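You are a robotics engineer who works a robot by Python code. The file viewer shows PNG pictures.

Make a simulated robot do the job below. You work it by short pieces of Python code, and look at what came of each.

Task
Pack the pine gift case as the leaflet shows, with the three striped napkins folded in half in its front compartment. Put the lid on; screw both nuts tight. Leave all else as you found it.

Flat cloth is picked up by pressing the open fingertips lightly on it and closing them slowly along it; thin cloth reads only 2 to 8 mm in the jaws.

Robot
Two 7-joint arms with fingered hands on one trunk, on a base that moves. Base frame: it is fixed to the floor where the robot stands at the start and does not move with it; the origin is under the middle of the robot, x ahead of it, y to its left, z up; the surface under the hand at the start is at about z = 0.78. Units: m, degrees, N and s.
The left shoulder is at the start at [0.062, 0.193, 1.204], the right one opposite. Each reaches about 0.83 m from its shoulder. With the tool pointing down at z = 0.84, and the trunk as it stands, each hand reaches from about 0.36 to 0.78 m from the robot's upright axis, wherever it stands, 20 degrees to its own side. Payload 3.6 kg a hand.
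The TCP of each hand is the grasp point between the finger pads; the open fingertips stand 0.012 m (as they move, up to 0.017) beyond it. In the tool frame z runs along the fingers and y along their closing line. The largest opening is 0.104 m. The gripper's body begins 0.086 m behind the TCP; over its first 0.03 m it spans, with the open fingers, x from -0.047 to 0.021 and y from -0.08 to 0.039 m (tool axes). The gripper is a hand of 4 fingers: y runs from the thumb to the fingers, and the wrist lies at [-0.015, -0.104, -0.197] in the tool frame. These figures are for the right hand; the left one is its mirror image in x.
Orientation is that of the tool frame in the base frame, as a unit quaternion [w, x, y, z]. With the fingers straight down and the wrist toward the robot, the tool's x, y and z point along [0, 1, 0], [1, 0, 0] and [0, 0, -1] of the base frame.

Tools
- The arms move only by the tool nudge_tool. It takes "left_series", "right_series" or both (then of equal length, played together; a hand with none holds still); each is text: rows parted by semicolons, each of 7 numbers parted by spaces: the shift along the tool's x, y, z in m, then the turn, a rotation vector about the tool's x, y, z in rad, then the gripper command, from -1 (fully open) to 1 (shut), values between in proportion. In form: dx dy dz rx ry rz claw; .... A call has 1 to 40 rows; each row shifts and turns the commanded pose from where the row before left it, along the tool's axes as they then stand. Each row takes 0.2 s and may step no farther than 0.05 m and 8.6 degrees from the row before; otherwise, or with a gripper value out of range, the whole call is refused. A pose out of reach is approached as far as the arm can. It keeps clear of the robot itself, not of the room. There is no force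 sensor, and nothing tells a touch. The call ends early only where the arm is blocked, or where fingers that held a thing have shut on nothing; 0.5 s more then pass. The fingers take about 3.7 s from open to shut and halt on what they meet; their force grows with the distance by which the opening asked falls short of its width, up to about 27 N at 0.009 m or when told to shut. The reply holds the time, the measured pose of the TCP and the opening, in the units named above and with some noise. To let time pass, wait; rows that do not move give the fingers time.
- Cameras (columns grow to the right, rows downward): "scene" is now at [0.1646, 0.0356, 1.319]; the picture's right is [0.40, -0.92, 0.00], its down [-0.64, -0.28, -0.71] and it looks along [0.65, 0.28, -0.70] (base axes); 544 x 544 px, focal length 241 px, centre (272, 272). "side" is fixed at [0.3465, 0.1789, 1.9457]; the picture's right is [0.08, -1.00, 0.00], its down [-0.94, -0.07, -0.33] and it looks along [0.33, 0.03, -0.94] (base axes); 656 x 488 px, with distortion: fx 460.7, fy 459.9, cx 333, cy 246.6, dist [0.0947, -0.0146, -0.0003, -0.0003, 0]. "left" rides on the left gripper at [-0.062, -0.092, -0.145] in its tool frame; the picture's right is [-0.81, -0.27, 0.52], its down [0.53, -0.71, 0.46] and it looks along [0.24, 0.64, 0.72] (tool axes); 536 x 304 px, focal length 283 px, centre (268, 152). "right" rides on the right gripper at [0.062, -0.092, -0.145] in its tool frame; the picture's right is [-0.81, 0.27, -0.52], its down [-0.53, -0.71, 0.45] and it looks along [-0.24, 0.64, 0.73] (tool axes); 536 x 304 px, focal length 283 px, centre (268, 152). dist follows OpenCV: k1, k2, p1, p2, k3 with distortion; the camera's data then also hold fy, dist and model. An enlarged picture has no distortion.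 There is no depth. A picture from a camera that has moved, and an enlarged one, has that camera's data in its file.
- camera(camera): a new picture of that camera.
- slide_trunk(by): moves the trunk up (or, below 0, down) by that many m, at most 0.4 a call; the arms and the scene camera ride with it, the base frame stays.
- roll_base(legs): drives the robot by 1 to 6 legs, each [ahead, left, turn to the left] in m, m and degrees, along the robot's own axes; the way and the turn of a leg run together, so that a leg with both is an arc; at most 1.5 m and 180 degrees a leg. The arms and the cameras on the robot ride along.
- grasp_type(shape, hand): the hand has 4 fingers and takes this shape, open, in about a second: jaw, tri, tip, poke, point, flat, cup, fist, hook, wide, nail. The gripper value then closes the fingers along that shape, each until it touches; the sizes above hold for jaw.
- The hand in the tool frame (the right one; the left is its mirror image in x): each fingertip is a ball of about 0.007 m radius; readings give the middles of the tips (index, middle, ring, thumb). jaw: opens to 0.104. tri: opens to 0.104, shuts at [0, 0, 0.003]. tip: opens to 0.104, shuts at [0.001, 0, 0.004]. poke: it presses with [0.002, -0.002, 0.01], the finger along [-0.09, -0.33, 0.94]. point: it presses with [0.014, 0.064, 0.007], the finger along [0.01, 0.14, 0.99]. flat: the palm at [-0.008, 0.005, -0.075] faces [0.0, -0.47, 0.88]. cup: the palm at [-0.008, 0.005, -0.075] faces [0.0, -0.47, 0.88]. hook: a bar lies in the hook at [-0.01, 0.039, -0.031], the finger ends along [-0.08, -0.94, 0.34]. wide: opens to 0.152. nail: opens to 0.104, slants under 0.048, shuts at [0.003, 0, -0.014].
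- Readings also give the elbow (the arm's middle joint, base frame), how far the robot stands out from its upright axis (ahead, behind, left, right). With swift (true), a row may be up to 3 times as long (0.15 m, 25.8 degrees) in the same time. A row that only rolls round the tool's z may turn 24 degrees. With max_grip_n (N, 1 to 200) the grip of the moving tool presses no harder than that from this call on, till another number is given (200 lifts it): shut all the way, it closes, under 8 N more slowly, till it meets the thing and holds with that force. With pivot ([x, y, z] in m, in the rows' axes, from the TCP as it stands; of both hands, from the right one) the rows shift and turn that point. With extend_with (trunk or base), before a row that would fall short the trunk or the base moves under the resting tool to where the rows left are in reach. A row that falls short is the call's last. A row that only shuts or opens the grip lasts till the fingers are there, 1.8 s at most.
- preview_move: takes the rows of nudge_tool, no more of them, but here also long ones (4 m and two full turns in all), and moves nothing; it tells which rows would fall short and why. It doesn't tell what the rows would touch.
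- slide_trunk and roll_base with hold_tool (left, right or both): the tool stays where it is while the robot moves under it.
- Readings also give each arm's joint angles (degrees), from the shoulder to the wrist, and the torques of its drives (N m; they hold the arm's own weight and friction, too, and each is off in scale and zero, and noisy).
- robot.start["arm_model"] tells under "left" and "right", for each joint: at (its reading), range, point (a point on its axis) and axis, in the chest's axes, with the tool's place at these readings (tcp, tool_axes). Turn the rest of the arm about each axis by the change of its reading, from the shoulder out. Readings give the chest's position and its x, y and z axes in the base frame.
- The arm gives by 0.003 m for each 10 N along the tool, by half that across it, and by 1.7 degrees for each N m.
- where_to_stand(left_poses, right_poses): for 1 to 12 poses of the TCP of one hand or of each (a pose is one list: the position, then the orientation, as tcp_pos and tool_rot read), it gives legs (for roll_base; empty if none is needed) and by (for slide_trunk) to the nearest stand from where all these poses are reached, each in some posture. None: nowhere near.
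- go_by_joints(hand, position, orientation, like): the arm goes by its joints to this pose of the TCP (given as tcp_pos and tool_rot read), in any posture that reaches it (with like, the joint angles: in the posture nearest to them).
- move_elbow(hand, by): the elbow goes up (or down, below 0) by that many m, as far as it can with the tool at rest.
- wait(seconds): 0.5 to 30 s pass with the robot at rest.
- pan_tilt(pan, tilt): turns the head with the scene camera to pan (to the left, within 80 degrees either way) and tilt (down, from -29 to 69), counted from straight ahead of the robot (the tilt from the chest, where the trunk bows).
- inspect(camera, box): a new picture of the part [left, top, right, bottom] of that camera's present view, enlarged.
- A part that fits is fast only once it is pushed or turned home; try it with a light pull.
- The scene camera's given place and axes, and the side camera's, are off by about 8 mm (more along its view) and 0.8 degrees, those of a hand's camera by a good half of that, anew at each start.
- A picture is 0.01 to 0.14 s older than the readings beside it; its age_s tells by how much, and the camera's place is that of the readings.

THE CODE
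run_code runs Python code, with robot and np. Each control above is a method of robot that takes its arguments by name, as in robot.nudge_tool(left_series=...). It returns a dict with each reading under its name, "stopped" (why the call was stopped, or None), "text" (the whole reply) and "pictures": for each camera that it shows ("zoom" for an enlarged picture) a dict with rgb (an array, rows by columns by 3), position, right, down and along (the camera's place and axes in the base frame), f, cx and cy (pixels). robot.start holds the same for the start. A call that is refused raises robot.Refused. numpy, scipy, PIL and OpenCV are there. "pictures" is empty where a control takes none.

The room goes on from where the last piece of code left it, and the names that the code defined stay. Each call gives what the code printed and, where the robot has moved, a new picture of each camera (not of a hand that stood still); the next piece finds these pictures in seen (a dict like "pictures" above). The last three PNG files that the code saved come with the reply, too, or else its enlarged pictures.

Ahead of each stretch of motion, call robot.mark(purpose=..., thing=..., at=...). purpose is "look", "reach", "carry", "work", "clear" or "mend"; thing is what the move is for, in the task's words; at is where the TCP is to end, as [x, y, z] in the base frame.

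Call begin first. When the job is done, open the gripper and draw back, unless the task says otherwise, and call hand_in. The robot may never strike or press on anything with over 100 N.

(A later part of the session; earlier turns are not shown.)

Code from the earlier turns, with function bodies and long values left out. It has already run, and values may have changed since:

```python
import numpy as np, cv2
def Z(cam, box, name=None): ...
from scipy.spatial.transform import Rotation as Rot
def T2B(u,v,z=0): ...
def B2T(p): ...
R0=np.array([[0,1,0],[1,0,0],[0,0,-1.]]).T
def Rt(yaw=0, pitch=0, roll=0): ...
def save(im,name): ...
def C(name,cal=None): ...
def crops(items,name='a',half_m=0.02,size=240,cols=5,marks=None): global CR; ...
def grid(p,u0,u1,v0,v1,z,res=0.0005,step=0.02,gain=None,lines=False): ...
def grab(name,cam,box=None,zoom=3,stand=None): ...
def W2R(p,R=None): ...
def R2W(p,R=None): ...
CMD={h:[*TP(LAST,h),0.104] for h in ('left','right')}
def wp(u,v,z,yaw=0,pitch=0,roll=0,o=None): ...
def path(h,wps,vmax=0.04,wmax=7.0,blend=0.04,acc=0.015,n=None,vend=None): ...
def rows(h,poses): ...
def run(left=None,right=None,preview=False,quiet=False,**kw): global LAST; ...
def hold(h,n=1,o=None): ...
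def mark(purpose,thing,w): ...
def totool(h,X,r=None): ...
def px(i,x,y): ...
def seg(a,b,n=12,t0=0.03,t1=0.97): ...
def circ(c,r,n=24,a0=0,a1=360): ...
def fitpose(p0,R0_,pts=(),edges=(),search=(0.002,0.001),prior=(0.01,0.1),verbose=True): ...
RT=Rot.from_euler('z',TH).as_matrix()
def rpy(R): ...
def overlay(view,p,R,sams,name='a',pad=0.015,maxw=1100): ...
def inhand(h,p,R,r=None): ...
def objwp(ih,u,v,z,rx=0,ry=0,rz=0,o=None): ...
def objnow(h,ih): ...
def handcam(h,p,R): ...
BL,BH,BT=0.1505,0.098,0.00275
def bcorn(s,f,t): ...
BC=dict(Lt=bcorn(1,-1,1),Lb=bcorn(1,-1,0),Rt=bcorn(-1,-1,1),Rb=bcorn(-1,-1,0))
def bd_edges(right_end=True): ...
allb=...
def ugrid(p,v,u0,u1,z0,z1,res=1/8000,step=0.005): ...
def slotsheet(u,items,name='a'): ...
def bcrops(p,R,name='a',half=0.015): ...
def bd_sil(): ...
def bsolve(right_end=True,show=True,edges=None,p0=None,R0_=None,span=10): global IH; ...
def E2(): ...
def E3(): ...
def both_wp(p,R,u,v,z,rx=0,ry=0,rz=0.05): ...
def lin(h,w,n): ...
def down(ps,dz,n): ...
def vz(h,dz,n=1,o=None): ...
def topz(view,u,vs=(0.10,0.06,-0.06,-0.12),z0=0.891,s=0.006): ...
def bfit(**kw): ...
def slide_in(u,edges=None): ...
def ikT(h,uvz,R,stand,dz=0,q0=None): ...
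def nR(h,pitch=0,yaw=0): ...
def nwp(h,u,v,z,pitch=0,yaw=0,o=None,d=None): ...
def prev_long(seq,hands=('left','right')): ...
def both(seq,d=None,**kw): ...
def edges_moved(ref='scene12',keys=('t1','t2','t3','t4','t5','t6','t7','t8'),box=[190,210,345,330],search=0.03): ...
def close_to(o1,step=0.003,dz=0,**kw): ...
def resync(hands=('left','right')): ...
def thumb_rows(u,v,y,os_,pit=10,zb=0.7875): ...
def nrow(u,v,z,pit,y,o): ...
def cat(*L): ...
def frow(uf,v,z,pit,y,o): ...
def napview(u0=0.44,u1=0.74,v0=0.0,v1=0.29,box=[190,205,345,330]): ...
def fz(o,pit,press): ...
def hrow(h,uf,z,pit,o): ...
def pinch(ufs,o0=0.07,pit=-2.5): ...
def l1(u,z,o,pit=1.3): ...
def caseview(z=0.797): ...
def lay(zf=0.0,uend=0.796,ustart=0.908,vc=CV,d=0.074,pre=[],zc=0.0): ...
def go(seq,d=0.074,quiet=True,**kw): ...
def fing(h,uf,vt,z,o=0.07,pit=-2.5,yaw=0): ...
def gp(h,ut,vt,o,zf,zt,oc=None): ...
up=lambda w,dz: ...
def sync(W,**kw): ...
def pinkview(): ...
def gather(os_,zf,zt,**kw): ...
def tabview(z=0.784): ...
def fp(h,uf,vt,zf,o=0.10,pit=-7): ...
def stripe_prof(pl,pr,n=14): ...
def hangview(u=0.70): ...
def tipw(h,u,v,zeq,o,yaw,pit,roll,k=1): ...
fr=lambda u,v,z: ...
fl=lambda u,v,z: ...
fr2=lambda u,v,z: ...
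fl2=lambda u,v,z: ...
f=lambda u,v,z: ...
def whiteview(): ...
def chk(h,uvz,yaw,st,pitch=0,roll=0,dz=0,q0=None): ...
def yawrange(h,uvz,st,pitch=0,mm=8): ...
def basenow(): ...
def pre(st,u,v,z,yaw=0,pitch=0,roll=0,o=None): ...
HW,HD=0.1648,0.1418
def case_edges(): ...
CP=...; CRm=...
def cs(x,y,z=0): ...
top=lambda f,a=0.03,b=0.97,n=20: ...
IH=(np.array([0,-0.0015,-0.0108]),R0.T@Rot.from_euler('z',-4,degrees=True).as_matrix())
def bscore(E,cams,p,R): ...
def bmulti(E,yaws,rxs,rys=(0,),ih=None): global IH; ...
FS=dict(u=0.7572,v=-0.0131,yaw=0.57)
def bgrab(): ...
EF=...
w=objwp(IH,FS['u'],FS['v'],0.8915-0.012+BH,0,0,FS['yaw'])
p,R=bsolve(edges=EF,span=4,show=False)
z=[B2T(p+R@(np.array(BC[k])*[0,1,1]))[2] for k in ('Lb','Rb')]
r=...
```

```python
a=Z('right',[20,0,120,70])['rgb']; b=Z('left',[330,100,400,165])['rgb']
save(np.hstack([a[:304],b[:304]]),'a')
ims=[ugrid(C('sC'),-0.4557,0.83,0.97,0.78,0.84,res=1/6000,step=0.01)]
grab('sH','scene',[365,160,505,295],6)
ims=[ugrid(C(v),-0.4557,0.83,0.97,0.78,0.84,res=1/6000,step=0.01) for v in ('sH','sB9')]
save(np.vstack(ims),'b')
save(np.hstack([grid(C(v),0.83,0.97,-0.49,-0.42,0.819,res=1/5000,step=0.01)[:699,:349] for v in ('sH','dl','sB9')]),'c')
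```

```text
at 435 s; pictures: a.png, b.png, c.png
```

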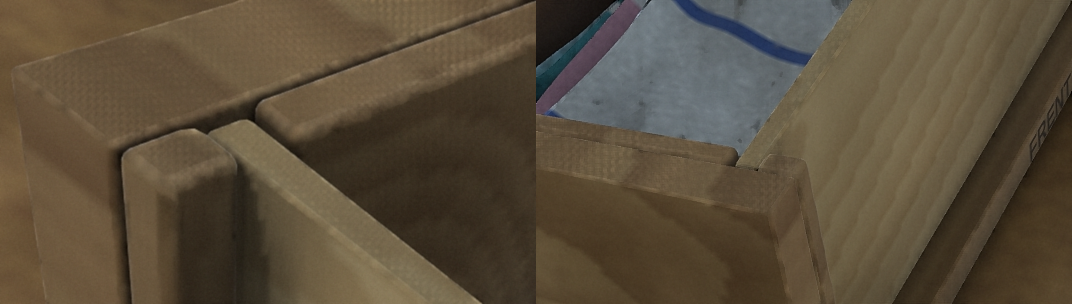

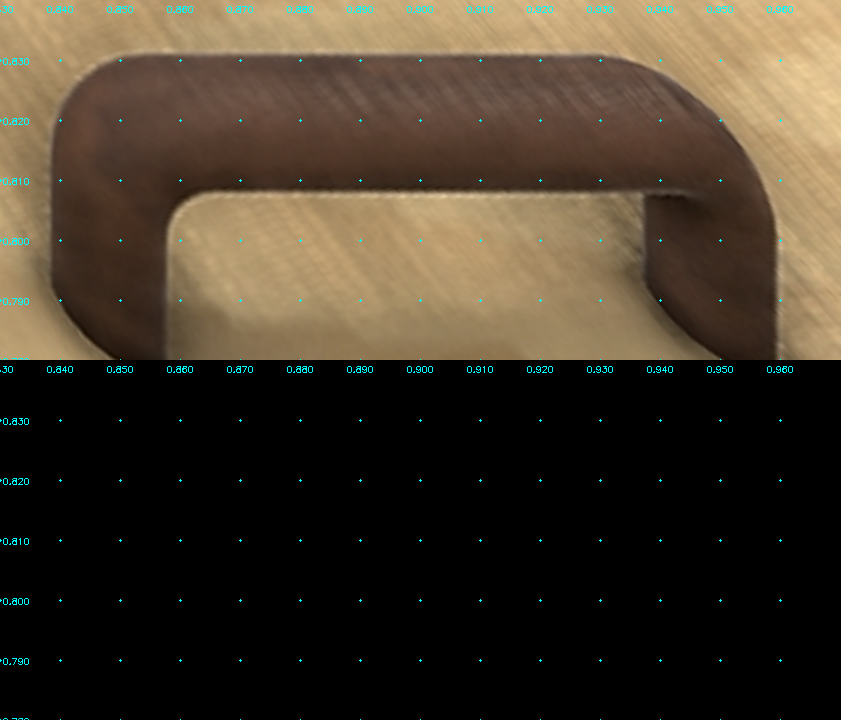

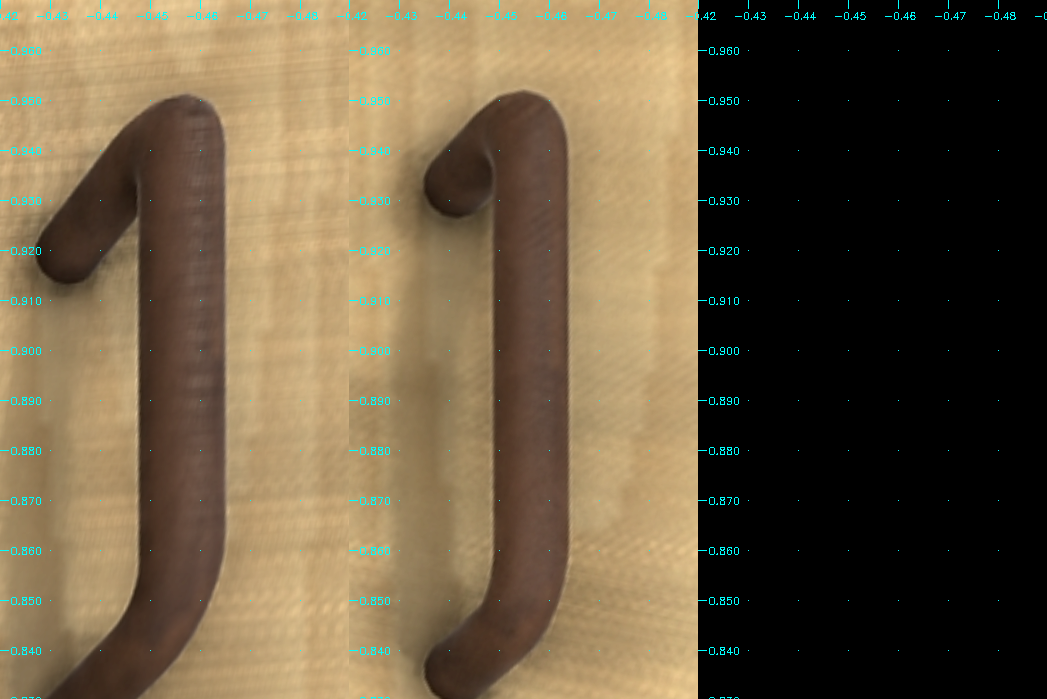

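```python
def gwp(uvz,off,yaw,pitch=0,roll=0,o=None):
    """TCP pose such that the table-frame point uvz lies at tool offset off"""
    R=Rt(yaw,pitch,roll); p=T2B(*uvz)-R@np.array(off); p,R=W2R(p,R); return (p,R,o)
BAR=(0.8985,-0.4565,0.819)
wg=gwp(BAR,(-0.004,0,-0.003),90,-6,0,0.045)
mark('clear','front wall of the gift case',up(CMD['right'],0.05))
r=run(right=hold('right',1,o=0.016),quiet=True)
c=CMD['right']
pth=path('right',[(c[0]+[0,0,0.035],c[1],None),wp(0.79,-0.12,0.965,28,-2,0,0.045),gwp((BAR[0]-0.005,BAR[1]+0.01,0.91),(-0.004,0,-0.003),88,-6,0,0.045),up(wg,0.04),wg],vmax=0.045,wmax=7.5,acc=0.012,vend=0.008)
r=robot.preview_move(right_series=rows('right',pth)); print(len(pth),r['text'][:100])
if 'every row is in reach' in r['text']:
    mark('reach','lid',wg); r=run(right=pth); print(r['right_fingertips'])
```

```text
NOTE ["right joints allow a turn about the tool's z of: [90.0, -80.0]"]
18 every row is in reach
right fingertips at the last pose, as now bent (base frame): [[0.977, -0.172, 
NOTE ["right joints allow a turn about the tool's z of: [50.0, -10.0]"]
right uvz [ 0.8939 -0.457   0.816 ] ypr [90.  -5.9 -0.2] open 0.0445 err_uvz_mm [-0.6 -0.2 -0. ] rot 0.19 q [  99.   50. -102.   42.  135.  -71. -106.] elb [ 0.64 -0.49  1.14]
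t 440.6 stopped None base [0.3517, -0.0087, 21.7] chest [0.3914, 0.0095, 1.2126]
[[0.0059, 0.0287, 0.0042], [-0.0118, 0.0307, 0.0041], [-0.0269, 0.0301, 0.0005], [-0.0002, -0.0298, 0.0028]]
at 441 s; pictures: scene, right, side
```

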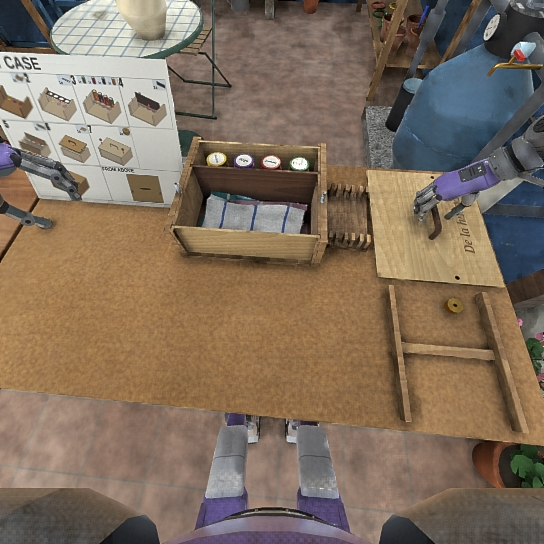

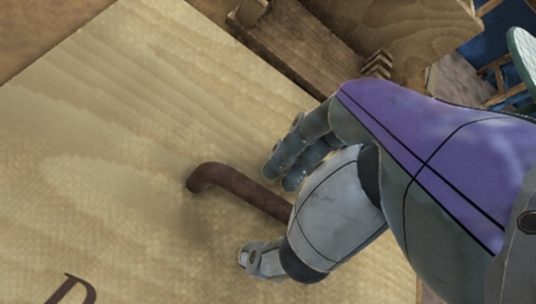

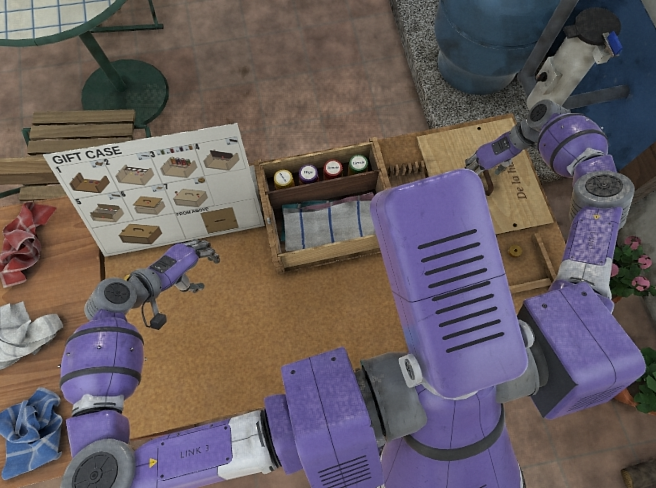

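```python
grab('sD','scene',[160,130,345,275],6); grab('lD','left',[220,0,480,215],6); grab('dD','side',[245,130,400,280],6)
save(Z('scene',[160,115,345,290])['rgb'],'c')
cap=lambda v:v
E=[]
Lo=seg((-HD,HW,0),(HD,HW,0),24); Ro=seg((-HD,-HW,0),(HD,-HW,0),24)
e4=lambda sx,sy: seg((sx*HD,sy*HW,0),(sx*HD,sy*(HW-0.012),0),4,0.2,0.8)
E=[('sD',Lo),('sD',Ro),('dD',Lo)]+[('sD',e4(a,b)) for a in (1,-1) for b in (1,-1)]+[('dD',e4(1,1)),('dD',e4(1,-1)),('dD',seg((0.03,-HW,0),(HD,-HW,0),10))]
p2,R2=fitpose(CP,CRm,[],E,search=(0.0015,0.001),prior=(0.01,[0.002,0.002,0.05])); print(B2T(p2),rpy(R2),B2T(CP),rpy(CRm))
sL=T2B(0.8445,0.143,0.9173); sR=T2B(0.8475,-0.167,0.9173)
crops([('sL',v,sL) for v in ('sD','lD','dD','sB9','rB9')]+[('sR',v,sR) for v in ('sD','rC','d_now','sB9','lD')],'a',half_m=0.012,size=260)
```

```text
pts res mm []
sD n23 -0.01±0.40 | sD n24 -0.15±0.14 | dD n21 0.29±0.36 | sD n4 -0.08±0.00 | sD n4 0.24±0.04 | sD n4 -0.01±0.29 | sD n4 -0.05±0.20 | dD n4 0.34±0.29 | dD n4 -0.24±0.27 | dD n10 -0.12±0.15
[ 0.8856 -0.0116  0.8914] [-0.02 -0.03  0.52] [ 0.8855 -0.0117  0.8912] [ 0.12 -0.08  0.56]
at 441 s; pictures: c.png, a.png
```

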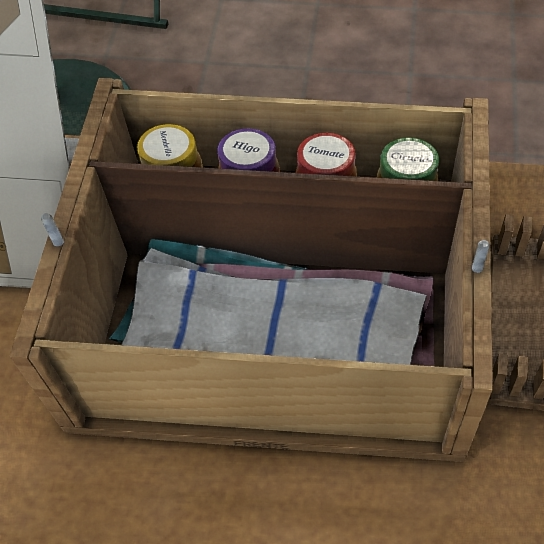

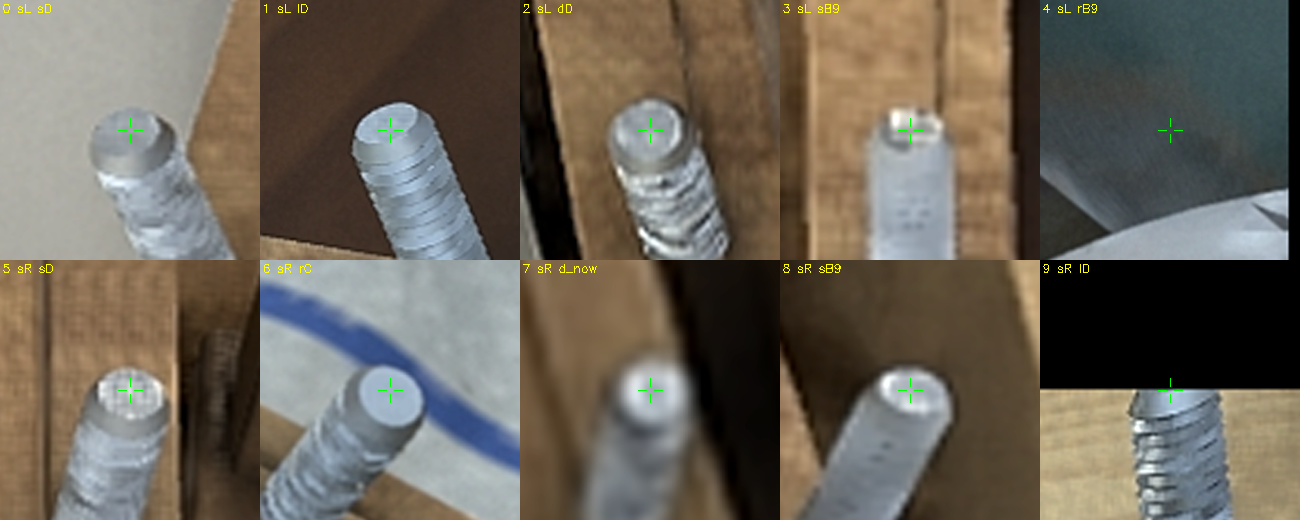

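```python
STL=np.array([0.8446,0.143,0.9174]); STR=np.array([0.8475,-0.167,0.9173])
r=run(right=hold('right',1,o=0.0),max_grip_n=25); print(r['right_fingertips'])
if r['right_opening']>0.02: r=run(right=hold('right',1,o=0.0)); print(r['right_fingertips'])
save(Z('right',[160,110,340,290])['rgb'],'a')
```

```text
NOTE ["right joints allow a turn about the tool's z of: [50.0, -10.0]"]
right uvz [ 0.8946 -0.4585  0.8171] ypr [89.5 -6.2 -0.3] open 0.0035 err_uvz_mm [ 0.1 -1.6  1.1] rot 0.59 q [  99.   50. -102.   42.  134.  -71. -106.] elb [ 0.64 -0.49  1.14]
t 443.8 stopped None base [0.3518, -0.0087, 21.7] chest [0.3916, 0.0091, 1.2126]
[[0.0119, 0.0043, 0.0022], [-0.0104, 0.0032, 0.0011], [-0.0273, 0.008, -0.0018], [0.001, 0.0023, -0.0014]]
at 444 s; pictures: scene, right, side, a.png
```

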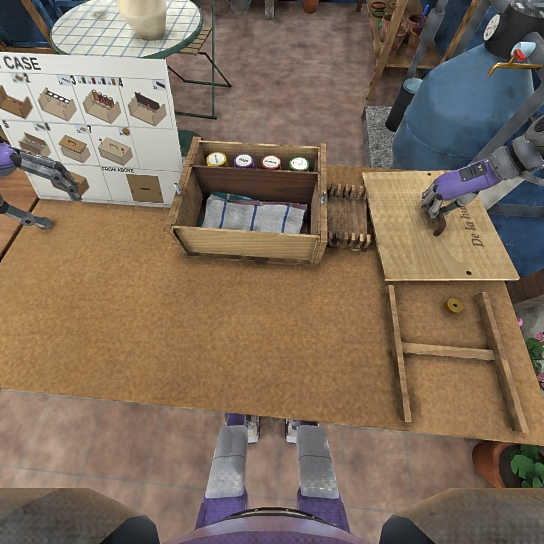

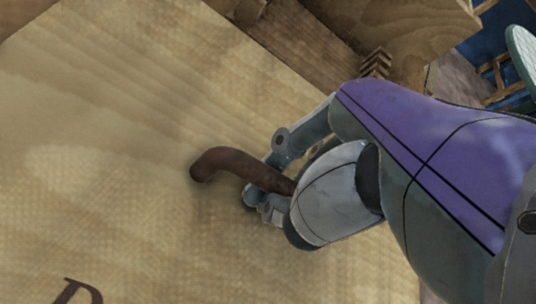

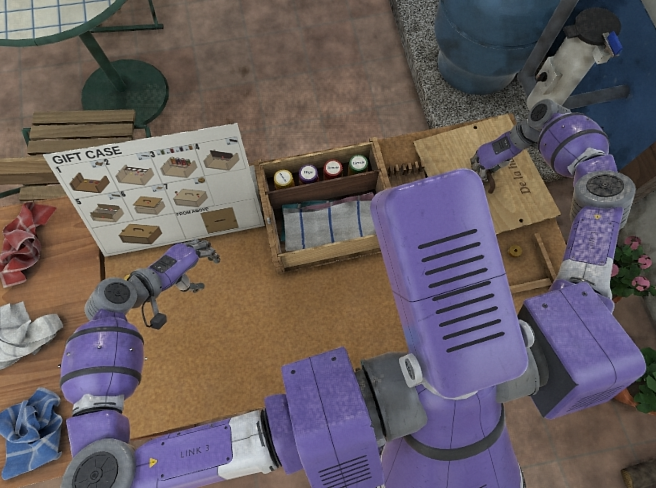

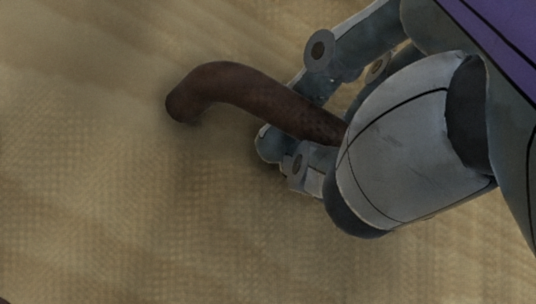

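```python
LX,LY,LT=0.14225,0.1695,0.008
grab('sl','scene',[350,160,535,295],6); grab('rl','right',None,3); grab('dl2','side',[400,100,575,255],5)
save(Z('scene',[350,140,535,325])['rgb'],'b')
Rl0=RT@Rot.from_euler('z',95,degrees=True).as_matrix(); pl0=T2B(0.8987,-0.4557,0.797)
LC=dict(nearL=(LX,LY,0),nearR=(-LX,LY,0),farL=(LX,-LY,0),farR=(-LX,-LY,0),hN=(-0.0405,0.155,0),hF=(-0.0405,-0.155,0))
crops([(k,'sl',pl0+Rl0@np.array(m)) for k,m in LC.items()]+[(k,'dl2',pl0+Rl0@np.array(LC[k])) for k in ('nearR','farL','farR','hF')],'a',half_m=0.03,size=240)
```

```text
at 444 s; pictures: b.png, a.png
```

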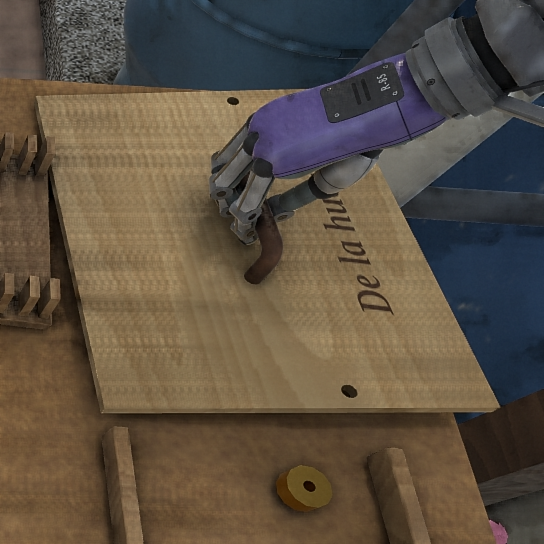

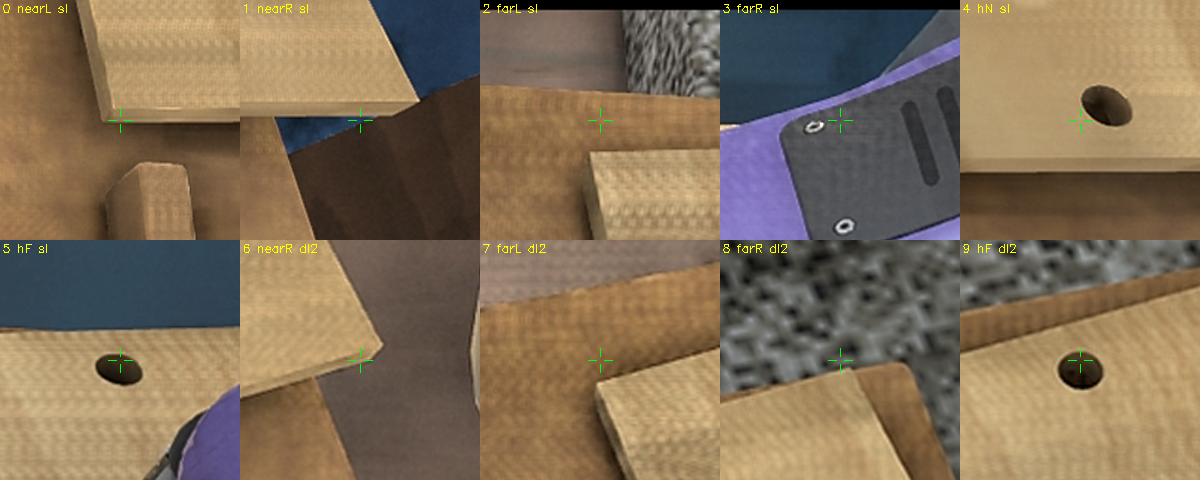

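```python
pk=[(0,113,109),(1,419,100),(2,590,153),(4,1106,105),(5,119,369),(6,383,344),(7,599,383),(8,852,368),(9,1080,370)]
pts=[(LC[CR[0][i][0]],)+px(i,x,y) for i,x,y in pk]
p,R=fitpose(pl0,Rl0,pts,prior=(0.05,0.5)); print(B2T(p),rpy(R))
for k,m in LC.items(): print(k,B2T(p+R@np.array(m)))
print('bar in tool',totool('right',p+R@np.array([0,0,0.0316])),Rot.from_matrix(R0@inhand('right',p,R)[1]).as_euler('xyz',degrees=True))
```

```text
pts res mm [ 0.1 -0.1 -0.1  0.3 -0.3  0.   0.1 -0.3  0.3  0.6  0.2  0.3 -0.7 -0.2 -0.4 -0.7  0.7  0.1]

[ 0.897  -0.4539  0.8013] [ 2.84  2.59 94.29]
nearL [ 0.7175 -0.3245  0.8033]
nearR [ 0.7388 -0.6079  0.8161]
farL [ 1.0552 -0.2999  0.7865]
farR [ 1.0765 -0.5834  0.7994]
hN [ 0.7456 -0.5055  0.8108]
hF [ 1.0544 -0.483   0.7955]
bar in tool [-0.0039  0.0044 -0.0163] [ 2.6139 -3.5917  4.7932]
at 444 s; pictures: none, as the robot has not moved
```

```python
LIH=inhand('right',p,R)
c=CMD['right']; d=W2R(T2B(0.0,-0.004,0))[0] if False else None
pw,Rw=R2W(c[0],c[1]); q=B2T(pw); w=wp(q[0]-0.003,q[1]-0.004,q[2]+0.05,88,-6,0)
mark('carry','lid',w)
r=run(right=path('right',[w],vmax=0.015,acc=0.005,vend=0.005)); print(r['right_fingertips'],r['right_joint torques'])
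grab('sl','scene',[350,140,544,295],6); grab('rl','right',None,3); grab('dl2','side',[400,90,590,255],5)
pl0,Rl0=objnow('right',LIH)
crops([(k,'sl',pl0+Rl0@np.array(m)) for k,m in LC.items()]+[(k,'dl2',pl0+Rl0@np.array(LC[k])) for k in ('nearR','farL','farR','hF')],'a',half_m=0.03,size=240)
```

```text
NOTE ["right joints allow a turn about the tool's z of: [50.0, -30.0]"]
right uvz [ 0.8915 -0.4614  0.8666] ypr [88.  -6.  -0.2] open 0.0018 err_uvz_mm [-0.  -0.6  0.6] rot 0.16 q [ 106.   56. -104.   52.  133.  -72.  -99.] elb [ 0.63 -0.52  1.17]
t 446.2 stopped None base [0.3517, -0.0087, 21.7] chest [0.3914, 0.0093, 1.2132]
[[0.0081, 0.0065, 0.0028], [-0.011, 0.0042, 0.0009], [-0.0273, 0.008, -0.0018], [-0.0005, 0.0039, -0.0021]] [14.3, 0.74, 5.84, -0.92, 0.99, -0.35, 0.04]
at 446 s; pictures: scene, right, side, a.png
```

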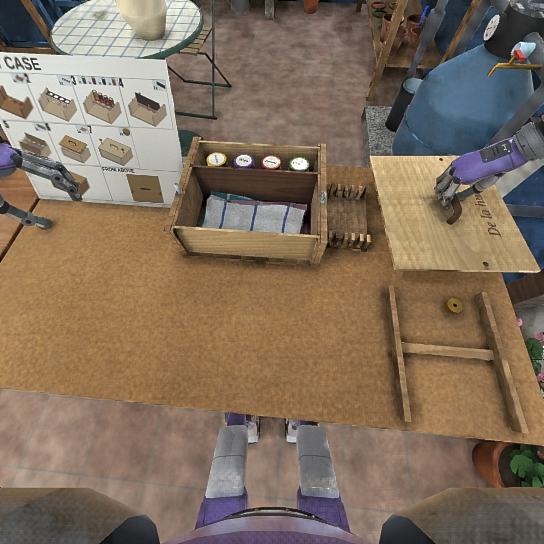

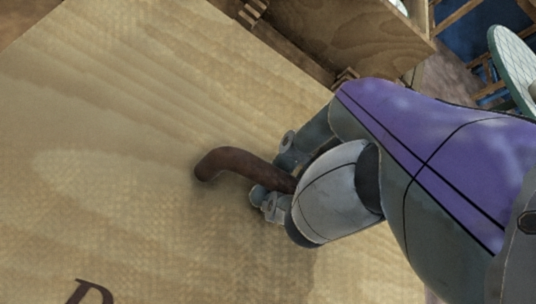

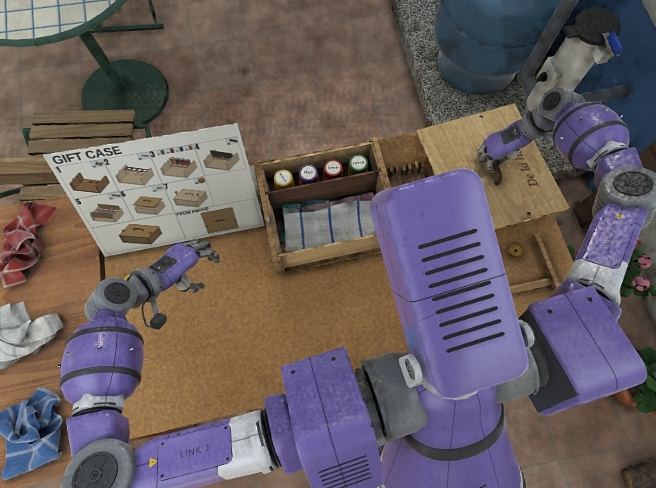

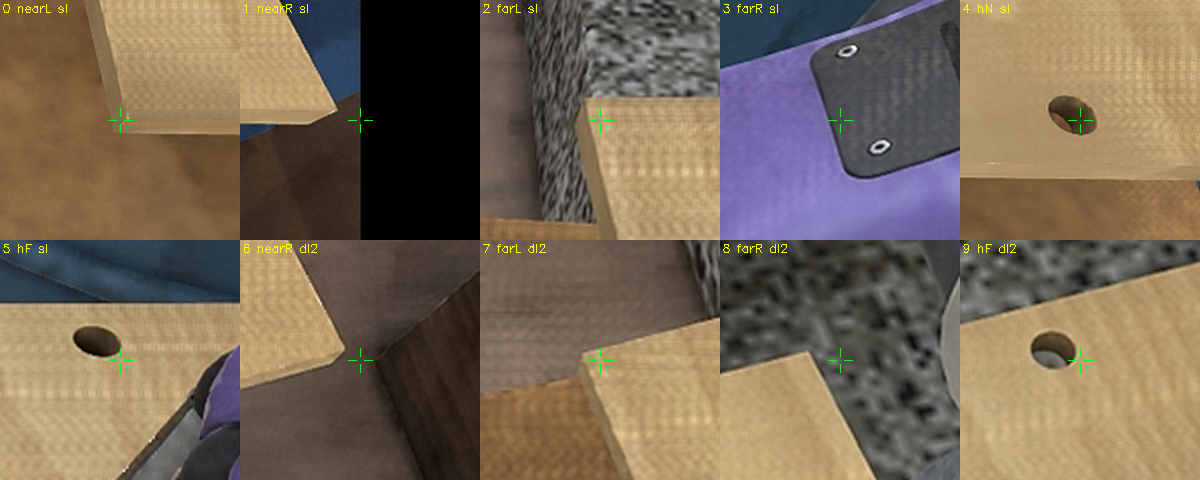

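```python
pk=[(0,127,122),(1,337,110),(2,586,98),(4,1072,115),(5,97,341),(6,344,348),(7,583,354),(8,808,352),(9,1053,350)]
pts=[(LC[CR[0][i][0]],)+px(i,x,y) for i,x,y in pk]
def lrep(p,R):
    global LIH
    print(B2T(p),rpy(R)); print({k:np.round(B2T(p+R@np.array(m)),4).tolist() for k,m in LC.items()})
    LIH=inhand('right',p,R)
    print('bar in tool',totool('right',p+R@np.array([0,0,0.0316])),Rot.from_matrix(R0@LIH[1]).as_euler('xyz',degrees=True))
p,R=fitpose(pl0,Rl0,pts,prior=(0.05,0.5)); lrep(p,R)
save(Z('right',[170,110,330,250])['rgb'],'a')
```

```text
pts res mm [ 0.3 -0.3 -0.3  0.2 -0.6  0.  -0.  -0.2  0.1  0.5  0.6  0.5 -0.7 -0.2 -0.  -0.7  0.5  0.1]

[ 0.8959 -0.454   0.8518] [ 2.1   1.03 93.99]
{'nearL': [0.717, -0.3238, 0.8555], 'nearR': [0.7368, -0.6076, 0.8606], 'farL': [1.055, -0.3005, 0.8431], 'farR': [1.0747, -0.5842, 0.8482], 'hN': [0.7442, -0.5051, 0.8582], 'hF': [1.0532, -0.4837, 0.8469]}
bar in tool [-0.0053  0.0064 -0.0176] [ 1.6262 -4.9766  6.0095]
at 446 s; pictures: a.png
```

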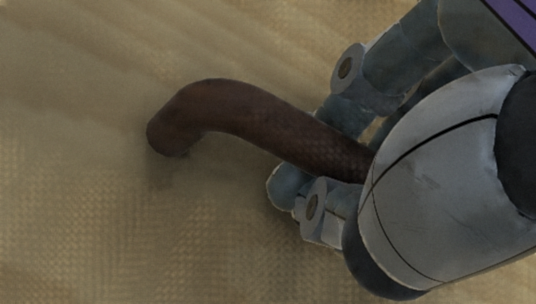

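```python
LYAW=np.degrees(np.arctan2(STR[0]-STL[0],STL[1]-STR[1])); mid=(STL+STR)/2; LU=mid[0]+0.0405; LV=mid[1]+0.0405*np.radians(LYAW); print(LYAW,LU,LV)
W=[objwp(LIH,0.885,-0.43,0.955,1,0.5,88),objwp(LIH,0.865,-0.25,0.968,0,0,45),objwp(LIH,0.878,-0.07,0.962,0,0,LYAW+1),objwp(LIH,LU,LV-0.008,0.9174+0.008+0.016,0,0,LYAW)]
pth=path('right',W,vmax=0.028,wmax=4.5,acc=0.006,vend=0.004,blend=0.05)
mx=[]
for q in pth:
    tp,tR=R2W(q[0],q[1]); pp,RR=tp+tR@LIH[0],tR@LIH[1]; cc=np.array([B2T(pp+RR@np.array([sx*LX,sy*LY,-LT])) for sx in (1,-1) for sy in (1,-1)]); mx.append([cc[:,0].min(),cc[:,0].max(),cc[:,1].min(),cc[:,1].max(),cc[:,2].min()])
print(np.round(mx,3))
r=robot.preview_move(right_series=rows('right',pth)); print(len(pth),r['text'][:100])
```

```text
0.5359771414644864 0.88655 -0.01162114008372371
[[ 0.717  1.073 -0.605 -0.3    0.841]
 [ 0.717  1.07  -0.6   -0.299  0.853]
 [ 0.718  1.066 -0.593 -0.298  0.872]
 [ 0.719  1.06  -0.584 -0.296  0.897]
 [ 0.715  1.059 -0.577 -0.286  0.92 ]
 [ 0.706  1.063 -0.572 -0.267  0.936]
 [ 0.694  1.07  -0.569 -0.239  0.945]
 [ 0.684  1.077 -0.561 -0.21   0.947]
 [ 0.675  1.082 -0.552 -0.181  0.949]
 [ 0.666  1.086 -0.542 -0.153  0.951]
 [ 0.66   1.089 -0.531 -0.127  0.952]
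 [ 0.654  1.09  -0.519 -0.102  0.954]
 [ 0.65   1.09  -0.506 -0.078  0.956]
 [ 0.647  1.089 -0.491 -0.056  0.958]
 [ 0.646  1.088 -0.475 -0.035  0.959]
 [ 0.648  1.086 -0.457 -0.015  0.959]
 [ 0.652  1.083 -0.439  0.003  0.959]
 [ 0.658  1.08  -0.419  0.02   0.958]
 [ 0.665  1.076 -0.397  0.036  0.958]
 [ 0.673  1.07  -0.375  0.05   0.957]
 [ 0.683  1.064 -0.351  0.063  0.956]
 [ 0.694  1.055 -0.326  0.075  0.956]
 [ 0.705  1.046 -0.299  0.086  0.955]
 [ 0.718  1.036 -0.272  0.095  0.955]
 [ 0.73   1.027 -0.246  0.103  0.952]
 [ 0.735  1.026 -0.228  0.117  0.948]
 [ 0.738  1.028 -0.213  0.131  0.942]
 [ 0.74   1.029 -0.202  0.141  0.938]
 [ 0.742  1.03  -0.194  0.148  0.935]
 [ 0.743  1.03  -0.19   0.151  0.933]]
30 every row is in reach
right fingertips at the last pose, as now bent (base frame): [[0.85, 0.244, 0.
at 446 s; pictures: scene, side
```

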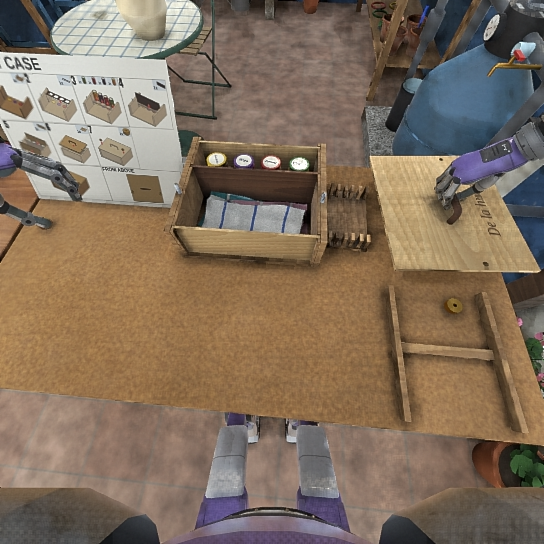

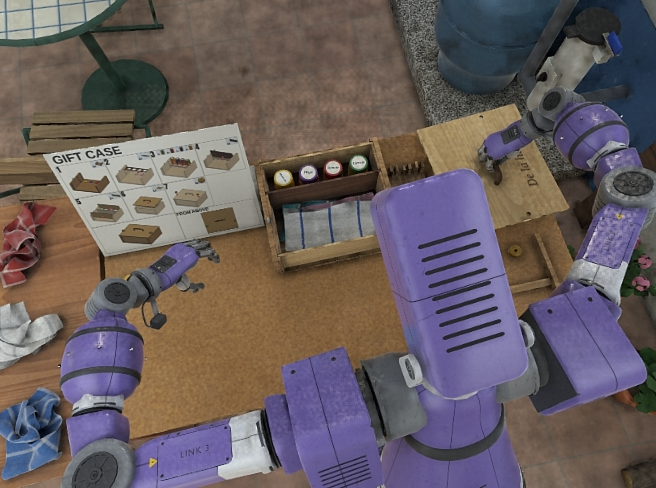

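```python
mark('carry','lid',W[-1]); r=run(right=pth); print(r['right_fingertips'],r['right_joint torques'])
def lgrab():
    grab('sl','scene',[140,100,360,260],6); grab('rl','right',None,3); grab('dl2','side',[240,120,400,285],6); grab('ll','left',[200,0,480,170],5)
lgrab(); pl0,Rl0=objnow('right',LIH)
LC=dict(BL=(LX,LY,0),FL=(-LX,LY,0),BR=(LX,-LY,0),FR=(-LX,-LY,0),hL=(-0.0405,0.155,0),hR=(-0.0405,-0.155,0))
it=[(k,'sl') for k in LC]+[(k,'dl2') for k in ('BL','FL','BR','hL')]+[(k,'ll') for k in ('FL','hL','FR')]+[(k,'rl') for k in ('hL','BL')]
crops([(k,v,pl0+Rl0@np.array(LC[k])) for k,v in it],'a',half_m=0.025,size=240)
```

```text
NOTE ["right joints allow a turn about the tool's z of: [70.0, -130.0]"]
right uvz [ 0.8787 -0.0137  0.956 ] ypr [-5.5 -4.7 -2.1] open 0.0015 err_uvz_mm [-0.5  0.5  0.1] rot 0.15 q [ 124.    8. -110.   89.   66.  -76.   97.] elb [ 0.72 -0.28  1.24]
t 452.6 stopped None base [0.3517, -0.0087, 21.7] chest [0.3915, 0.0096, 1.2129]
[[0.0064, 0.0069, 0.0022], [-0.011, 0.0042, 0.0009], [-0.0262, 0.006, -0.0008], [-0.0005, 0.0039, -0.0021]] [17.14, 0.17, 6.95, -1.02, -1.1, -0.26, 0.1]
at 453 s; pictures: scene, right, side, a.png
```

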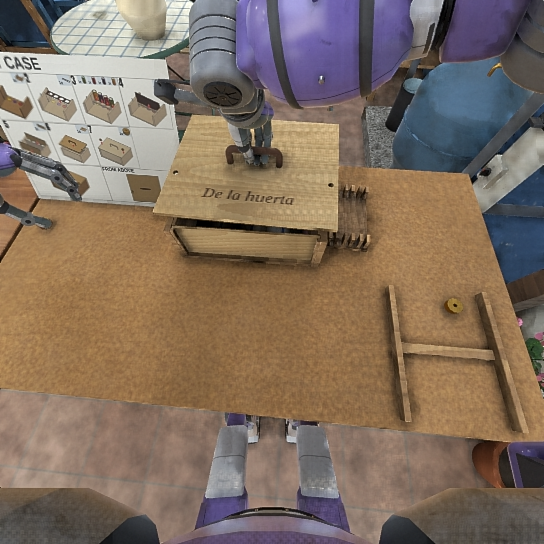

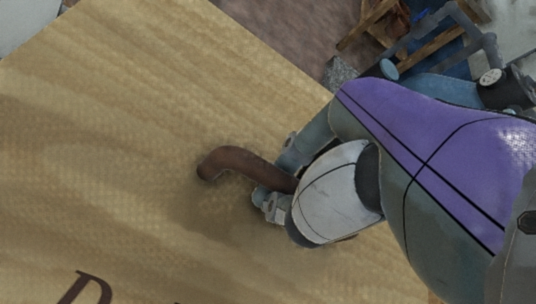

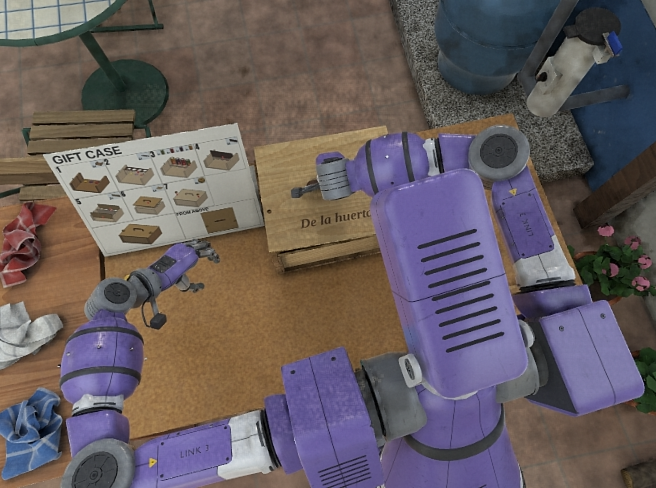

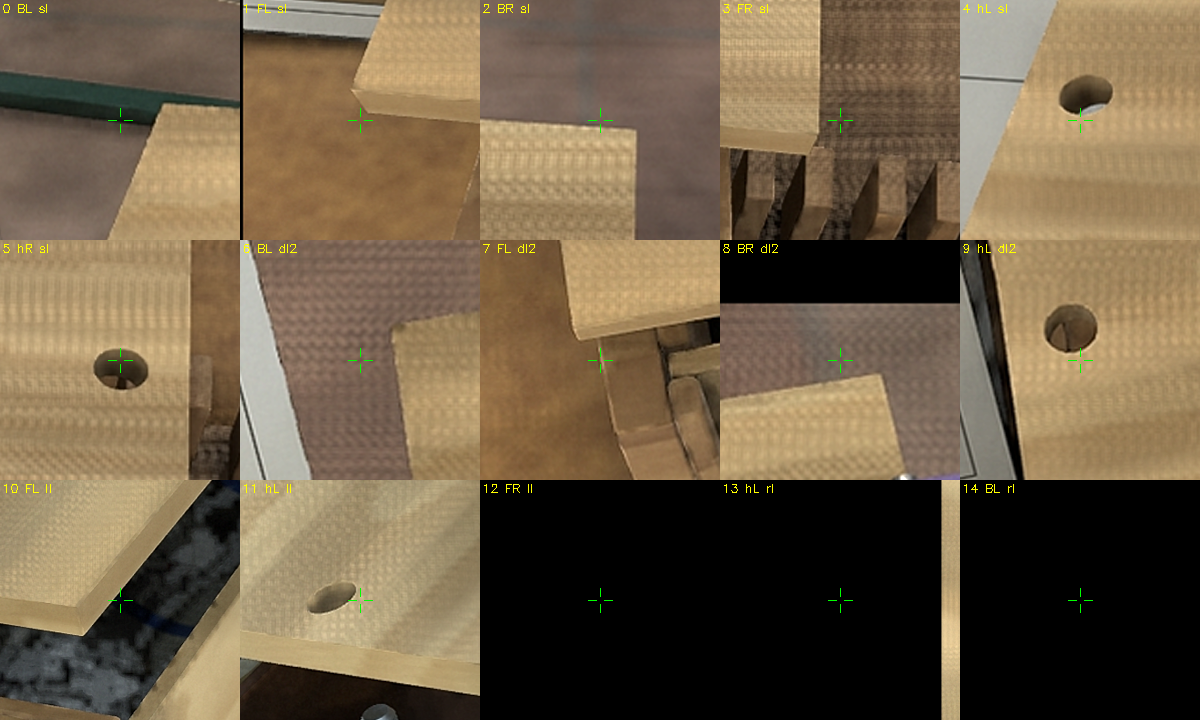

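```python
pk=[(0,163,104),(1,352,88),(2,636,130),(3,819,135),(4,1086,95),(5,121,369),(6,392,326),(7,574,328),(8,881,374),(9,1071,328),(10,78,607),(11,331,598)]
pts=[(LC[CR[0][i][0]],)+px(i,x,y) for i,x,y in pk]
p,R=fitpose(pl0,Rl0,pts,prior=(0.05,0.5)); lrep(p,R)
HR_=0.0055
def lid_edges():
    back=seg((LX,LY,0),(LX,-LY,0),8,0.03,0.2)+seg((LX,LY,0),(LX,-LY,0),10,0.65,0.97); left=seg((-LX,LY,0),(LX,LY,0),20); right=seg((-LX,-LY,0),(LX,-LY,0),20); fb=seg((-LX,LY,-LT),(-LX,-LY,-LT),20)
    hL=circ((-0.0405,0.155,0),HR_,16); hR=circ((-0.0405,-0.155,0),HR_,16)
    return [('sl',back),('sl',left),('sl',right),('sl',fb),('sl',hL),('sl',hR),('dl2',seg((LX,LY,0),(LX,-LY,0),16,0.03,0.95)),('dl2',left),('dl2',hL),('dl2',seg((-LX,LY,-LT),(-LX,-LY,-LT),12,0.03,0.6)),('ll',seg((-LX,LY,-LT),(0.0,LY,-LT),14)),('ll',seg((-LX,LY,-LT),(-LX,0,-LT),14)),('ll',hL)]
p,R=fitpose(p,R,[],lid_edges(),search=(0.0015,0.001)); lrep(p,R)
alll=[s for v,e in lid_edges() for s in e]
overlay('sl',p,R,alll,'a'); overlay('ll',p,R,alll,'b')
```

```text
pts res mm [ 0.1 -0.2 -0.5 -0.1  0.2  0.3  0.6 -0.3  0.3 -0.1 -0.   0.2 -0.6 -0.3 -0.3  0.2 -0.  -0.2  0.4  0.3 -0.4  0.3  0.6  0.2]

[ 0.887  -0.0203  0.9427] [-0.45  0.14 -1.71]
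{'BL': [1.0342, 0.1448, 0.941], 'FL': [0.7498, 0.1534, 0.9417], 'BR': [1.0241, -0.194, 0.9437], 'FR': [0.7397, -0.1855, 0.9444], 'hL': [0.8511, 0.1358, 0.9416], 'hR': [0.8419, -0.174, 0.944]}
bar in tool [-0.0062  0.0074 -0.0188] [ 1.3164 -4.662   3.6667]
pts res mm []
sl n18 0.15±0.20 | sl n20 -0.34±0.15 | sl n20 0.39±0.15 | sl n16 -0.33±0.09 | sl n16 0.15±0.42 | sl n16 0.04±0.07 | dl2 n16 -0.06±0.08 | dl2 n18 -0.18±0.43 | dl2 n16 0.15±0.25 | dl2 n7 0.02±0.06 | ll n12 -0.39±0.15 | ll n14 0.19±0.04 | ll n16 0.24±0.45
[ 0.887  -0.0202  0.943 ] [-0.43  0.18 -1.72]
{'BL': [1.0342, 0.145, 0.9413], 'FL': [0.7499, 0.1535, 0.9421], 'BR': [1.0241, -0.1939, 0.9438], 'FR': [0.7397, -0.1854, 0.9447], 'hL': [0.8511, 0.1359, 0.9419], 'hR': [0.8419, -0.1739, 0.9443]}
bar in tool [-0.0061  0.0074 -0.019 ] [ 1.3362 -4.6267  3.6648]
at 453 s; pictures: a.png, b.png
```

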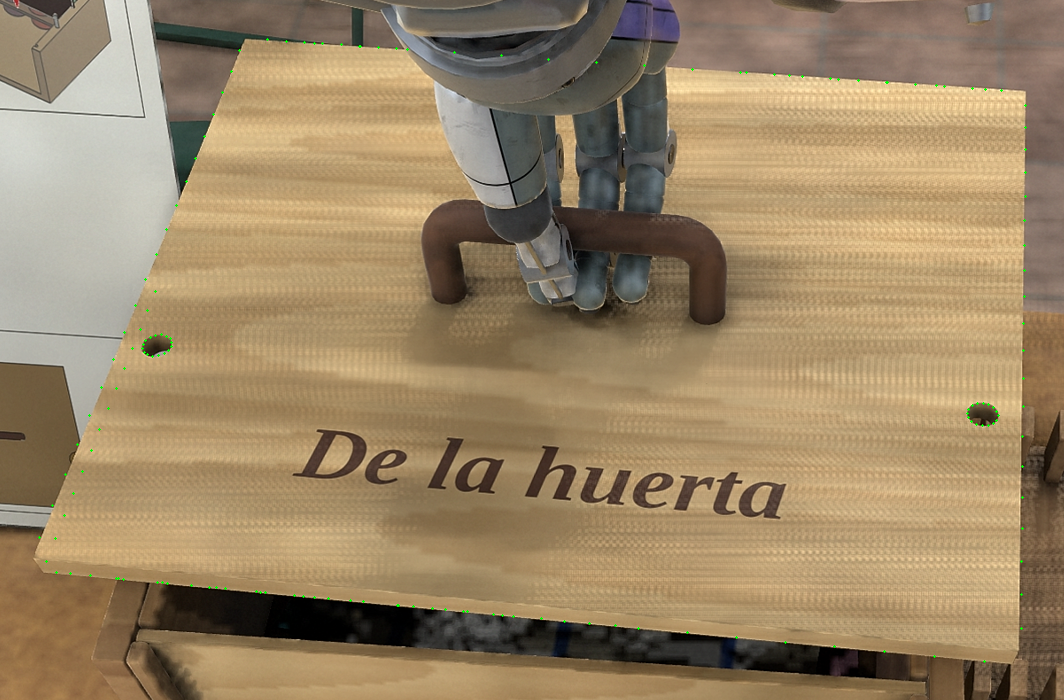

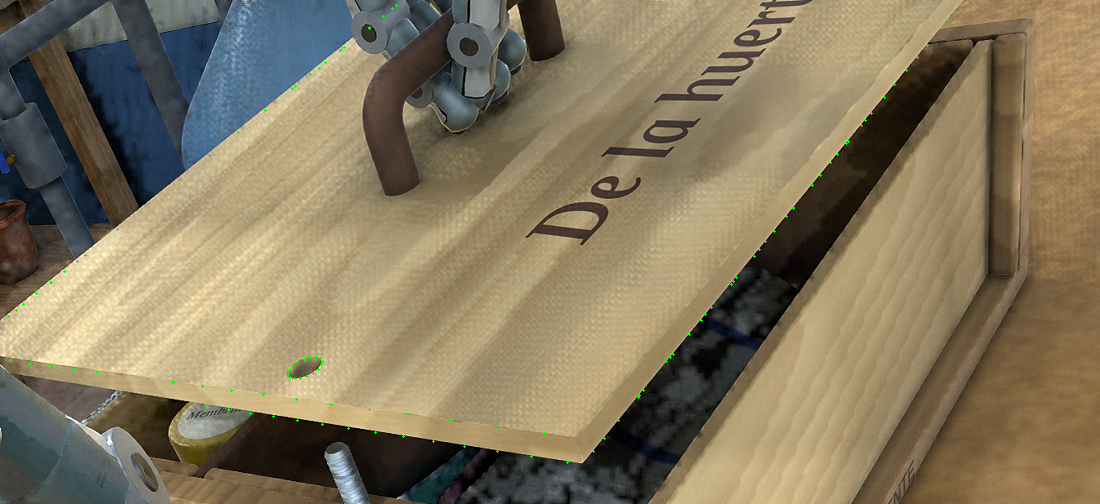

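```python
w=objwp(LIH,LU,LV,0.9174+0.008+0.0025,0,0,LYAW)
mark('carry','lid',w); r=run(right=path('right',[w],vmax=0.008,wmax=1.0,acc=0.003,vend=0.003)); print(r['right_fingertips'])
def lfit(search=(0.002,0.0012,0.001)):
    lgrab(); p0_,R0__=objnow('right',LIH); p,R=fitpose(p0_,R0__,[],lid_edges(),search=search); lrep(p,R)
    for k,S in (('hL',STL),('hR',STR)): print(k,'minus stud mm',np.round((B2T(p+R@(np.array(LC[k])+[0,0,-LT]))-S)*1000,1))
    return p,R
p,R=lfit(); overlay('sl',p,R,alll,'a')
crops([(k,v,p+R@np.array(LC[k])) for k,v in (('hL','sl'),('hR','sl'),('hL','dl2'),('hL','ll'))],'b',half_m=0.018,size=280)
```

```text
NOTE ["right joints allow a turn about the tool's z of: [70.0, -130.0]"]
right uvz [ 0.8774 -0.0059  0.9416] ypr [-3.4 -4.5 -1.7] open 0.0015 err_uvz_mm [-0.6 -0.2  0.7] rot 0.16 q [ 122.    8. -110.   88.   64.  -74.   96.] elb [ 0.72 -0.28  1.24]
t 454.1 stopped None base [0.3517, -0.0087, 21.7] chest [0.3914, 0.0095, 1.2129]
[[0.0029, 0.009, 0.004], [-0.0105, 0.0039, 0.0023], [-0.0262, 0.006, -0.0008], [-0.0023, 0.0027, -0.0013]]
pts res mm []
sl n14 0.15±0.94 | sl n9 -0.06±0.61 | sl n14 0.25±0.68 | sl n11 -0.29±0.87 | sl n5 -0.19±0.40 | sl n11 0.16±0.93 | dl2 n9 -0.32±0.86 | dl2 n14 0.07±0.91 | dl2 n8 0.81±0.60 | dl2 n12 0.13±0.86 | ll n10 0.01±0.76 | ll n5 -0.24±0.51 | ll n9 -0.58±0.80
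[ 0.8843 -0.0123  0.9302] [-0.76 -0.24 -0.44]
{'BL': [1.0279, 0.1561, 0.9286], 'FL': [0.7434, 0.1583, 0.9274], 'BR': [1.0252, -0.1828, 0.9331], 'FR': [0.7407, -0.1806, 0.9319], 'hL': [0.845, 0.143, 0.928], 'hR': [0.8426, -0.1669, 0.9321]}
bar in tool [-0.0062  0.0055 -0.0206] [ 0.6968 -4.8346  2.8282]
hL minus stud mm [ 0.4 -0.1  2.6]
hR minus stud mm [-4.9 -0.   6.8]
at 454 s; pictures: scene, right, side, a.png, b.png
```

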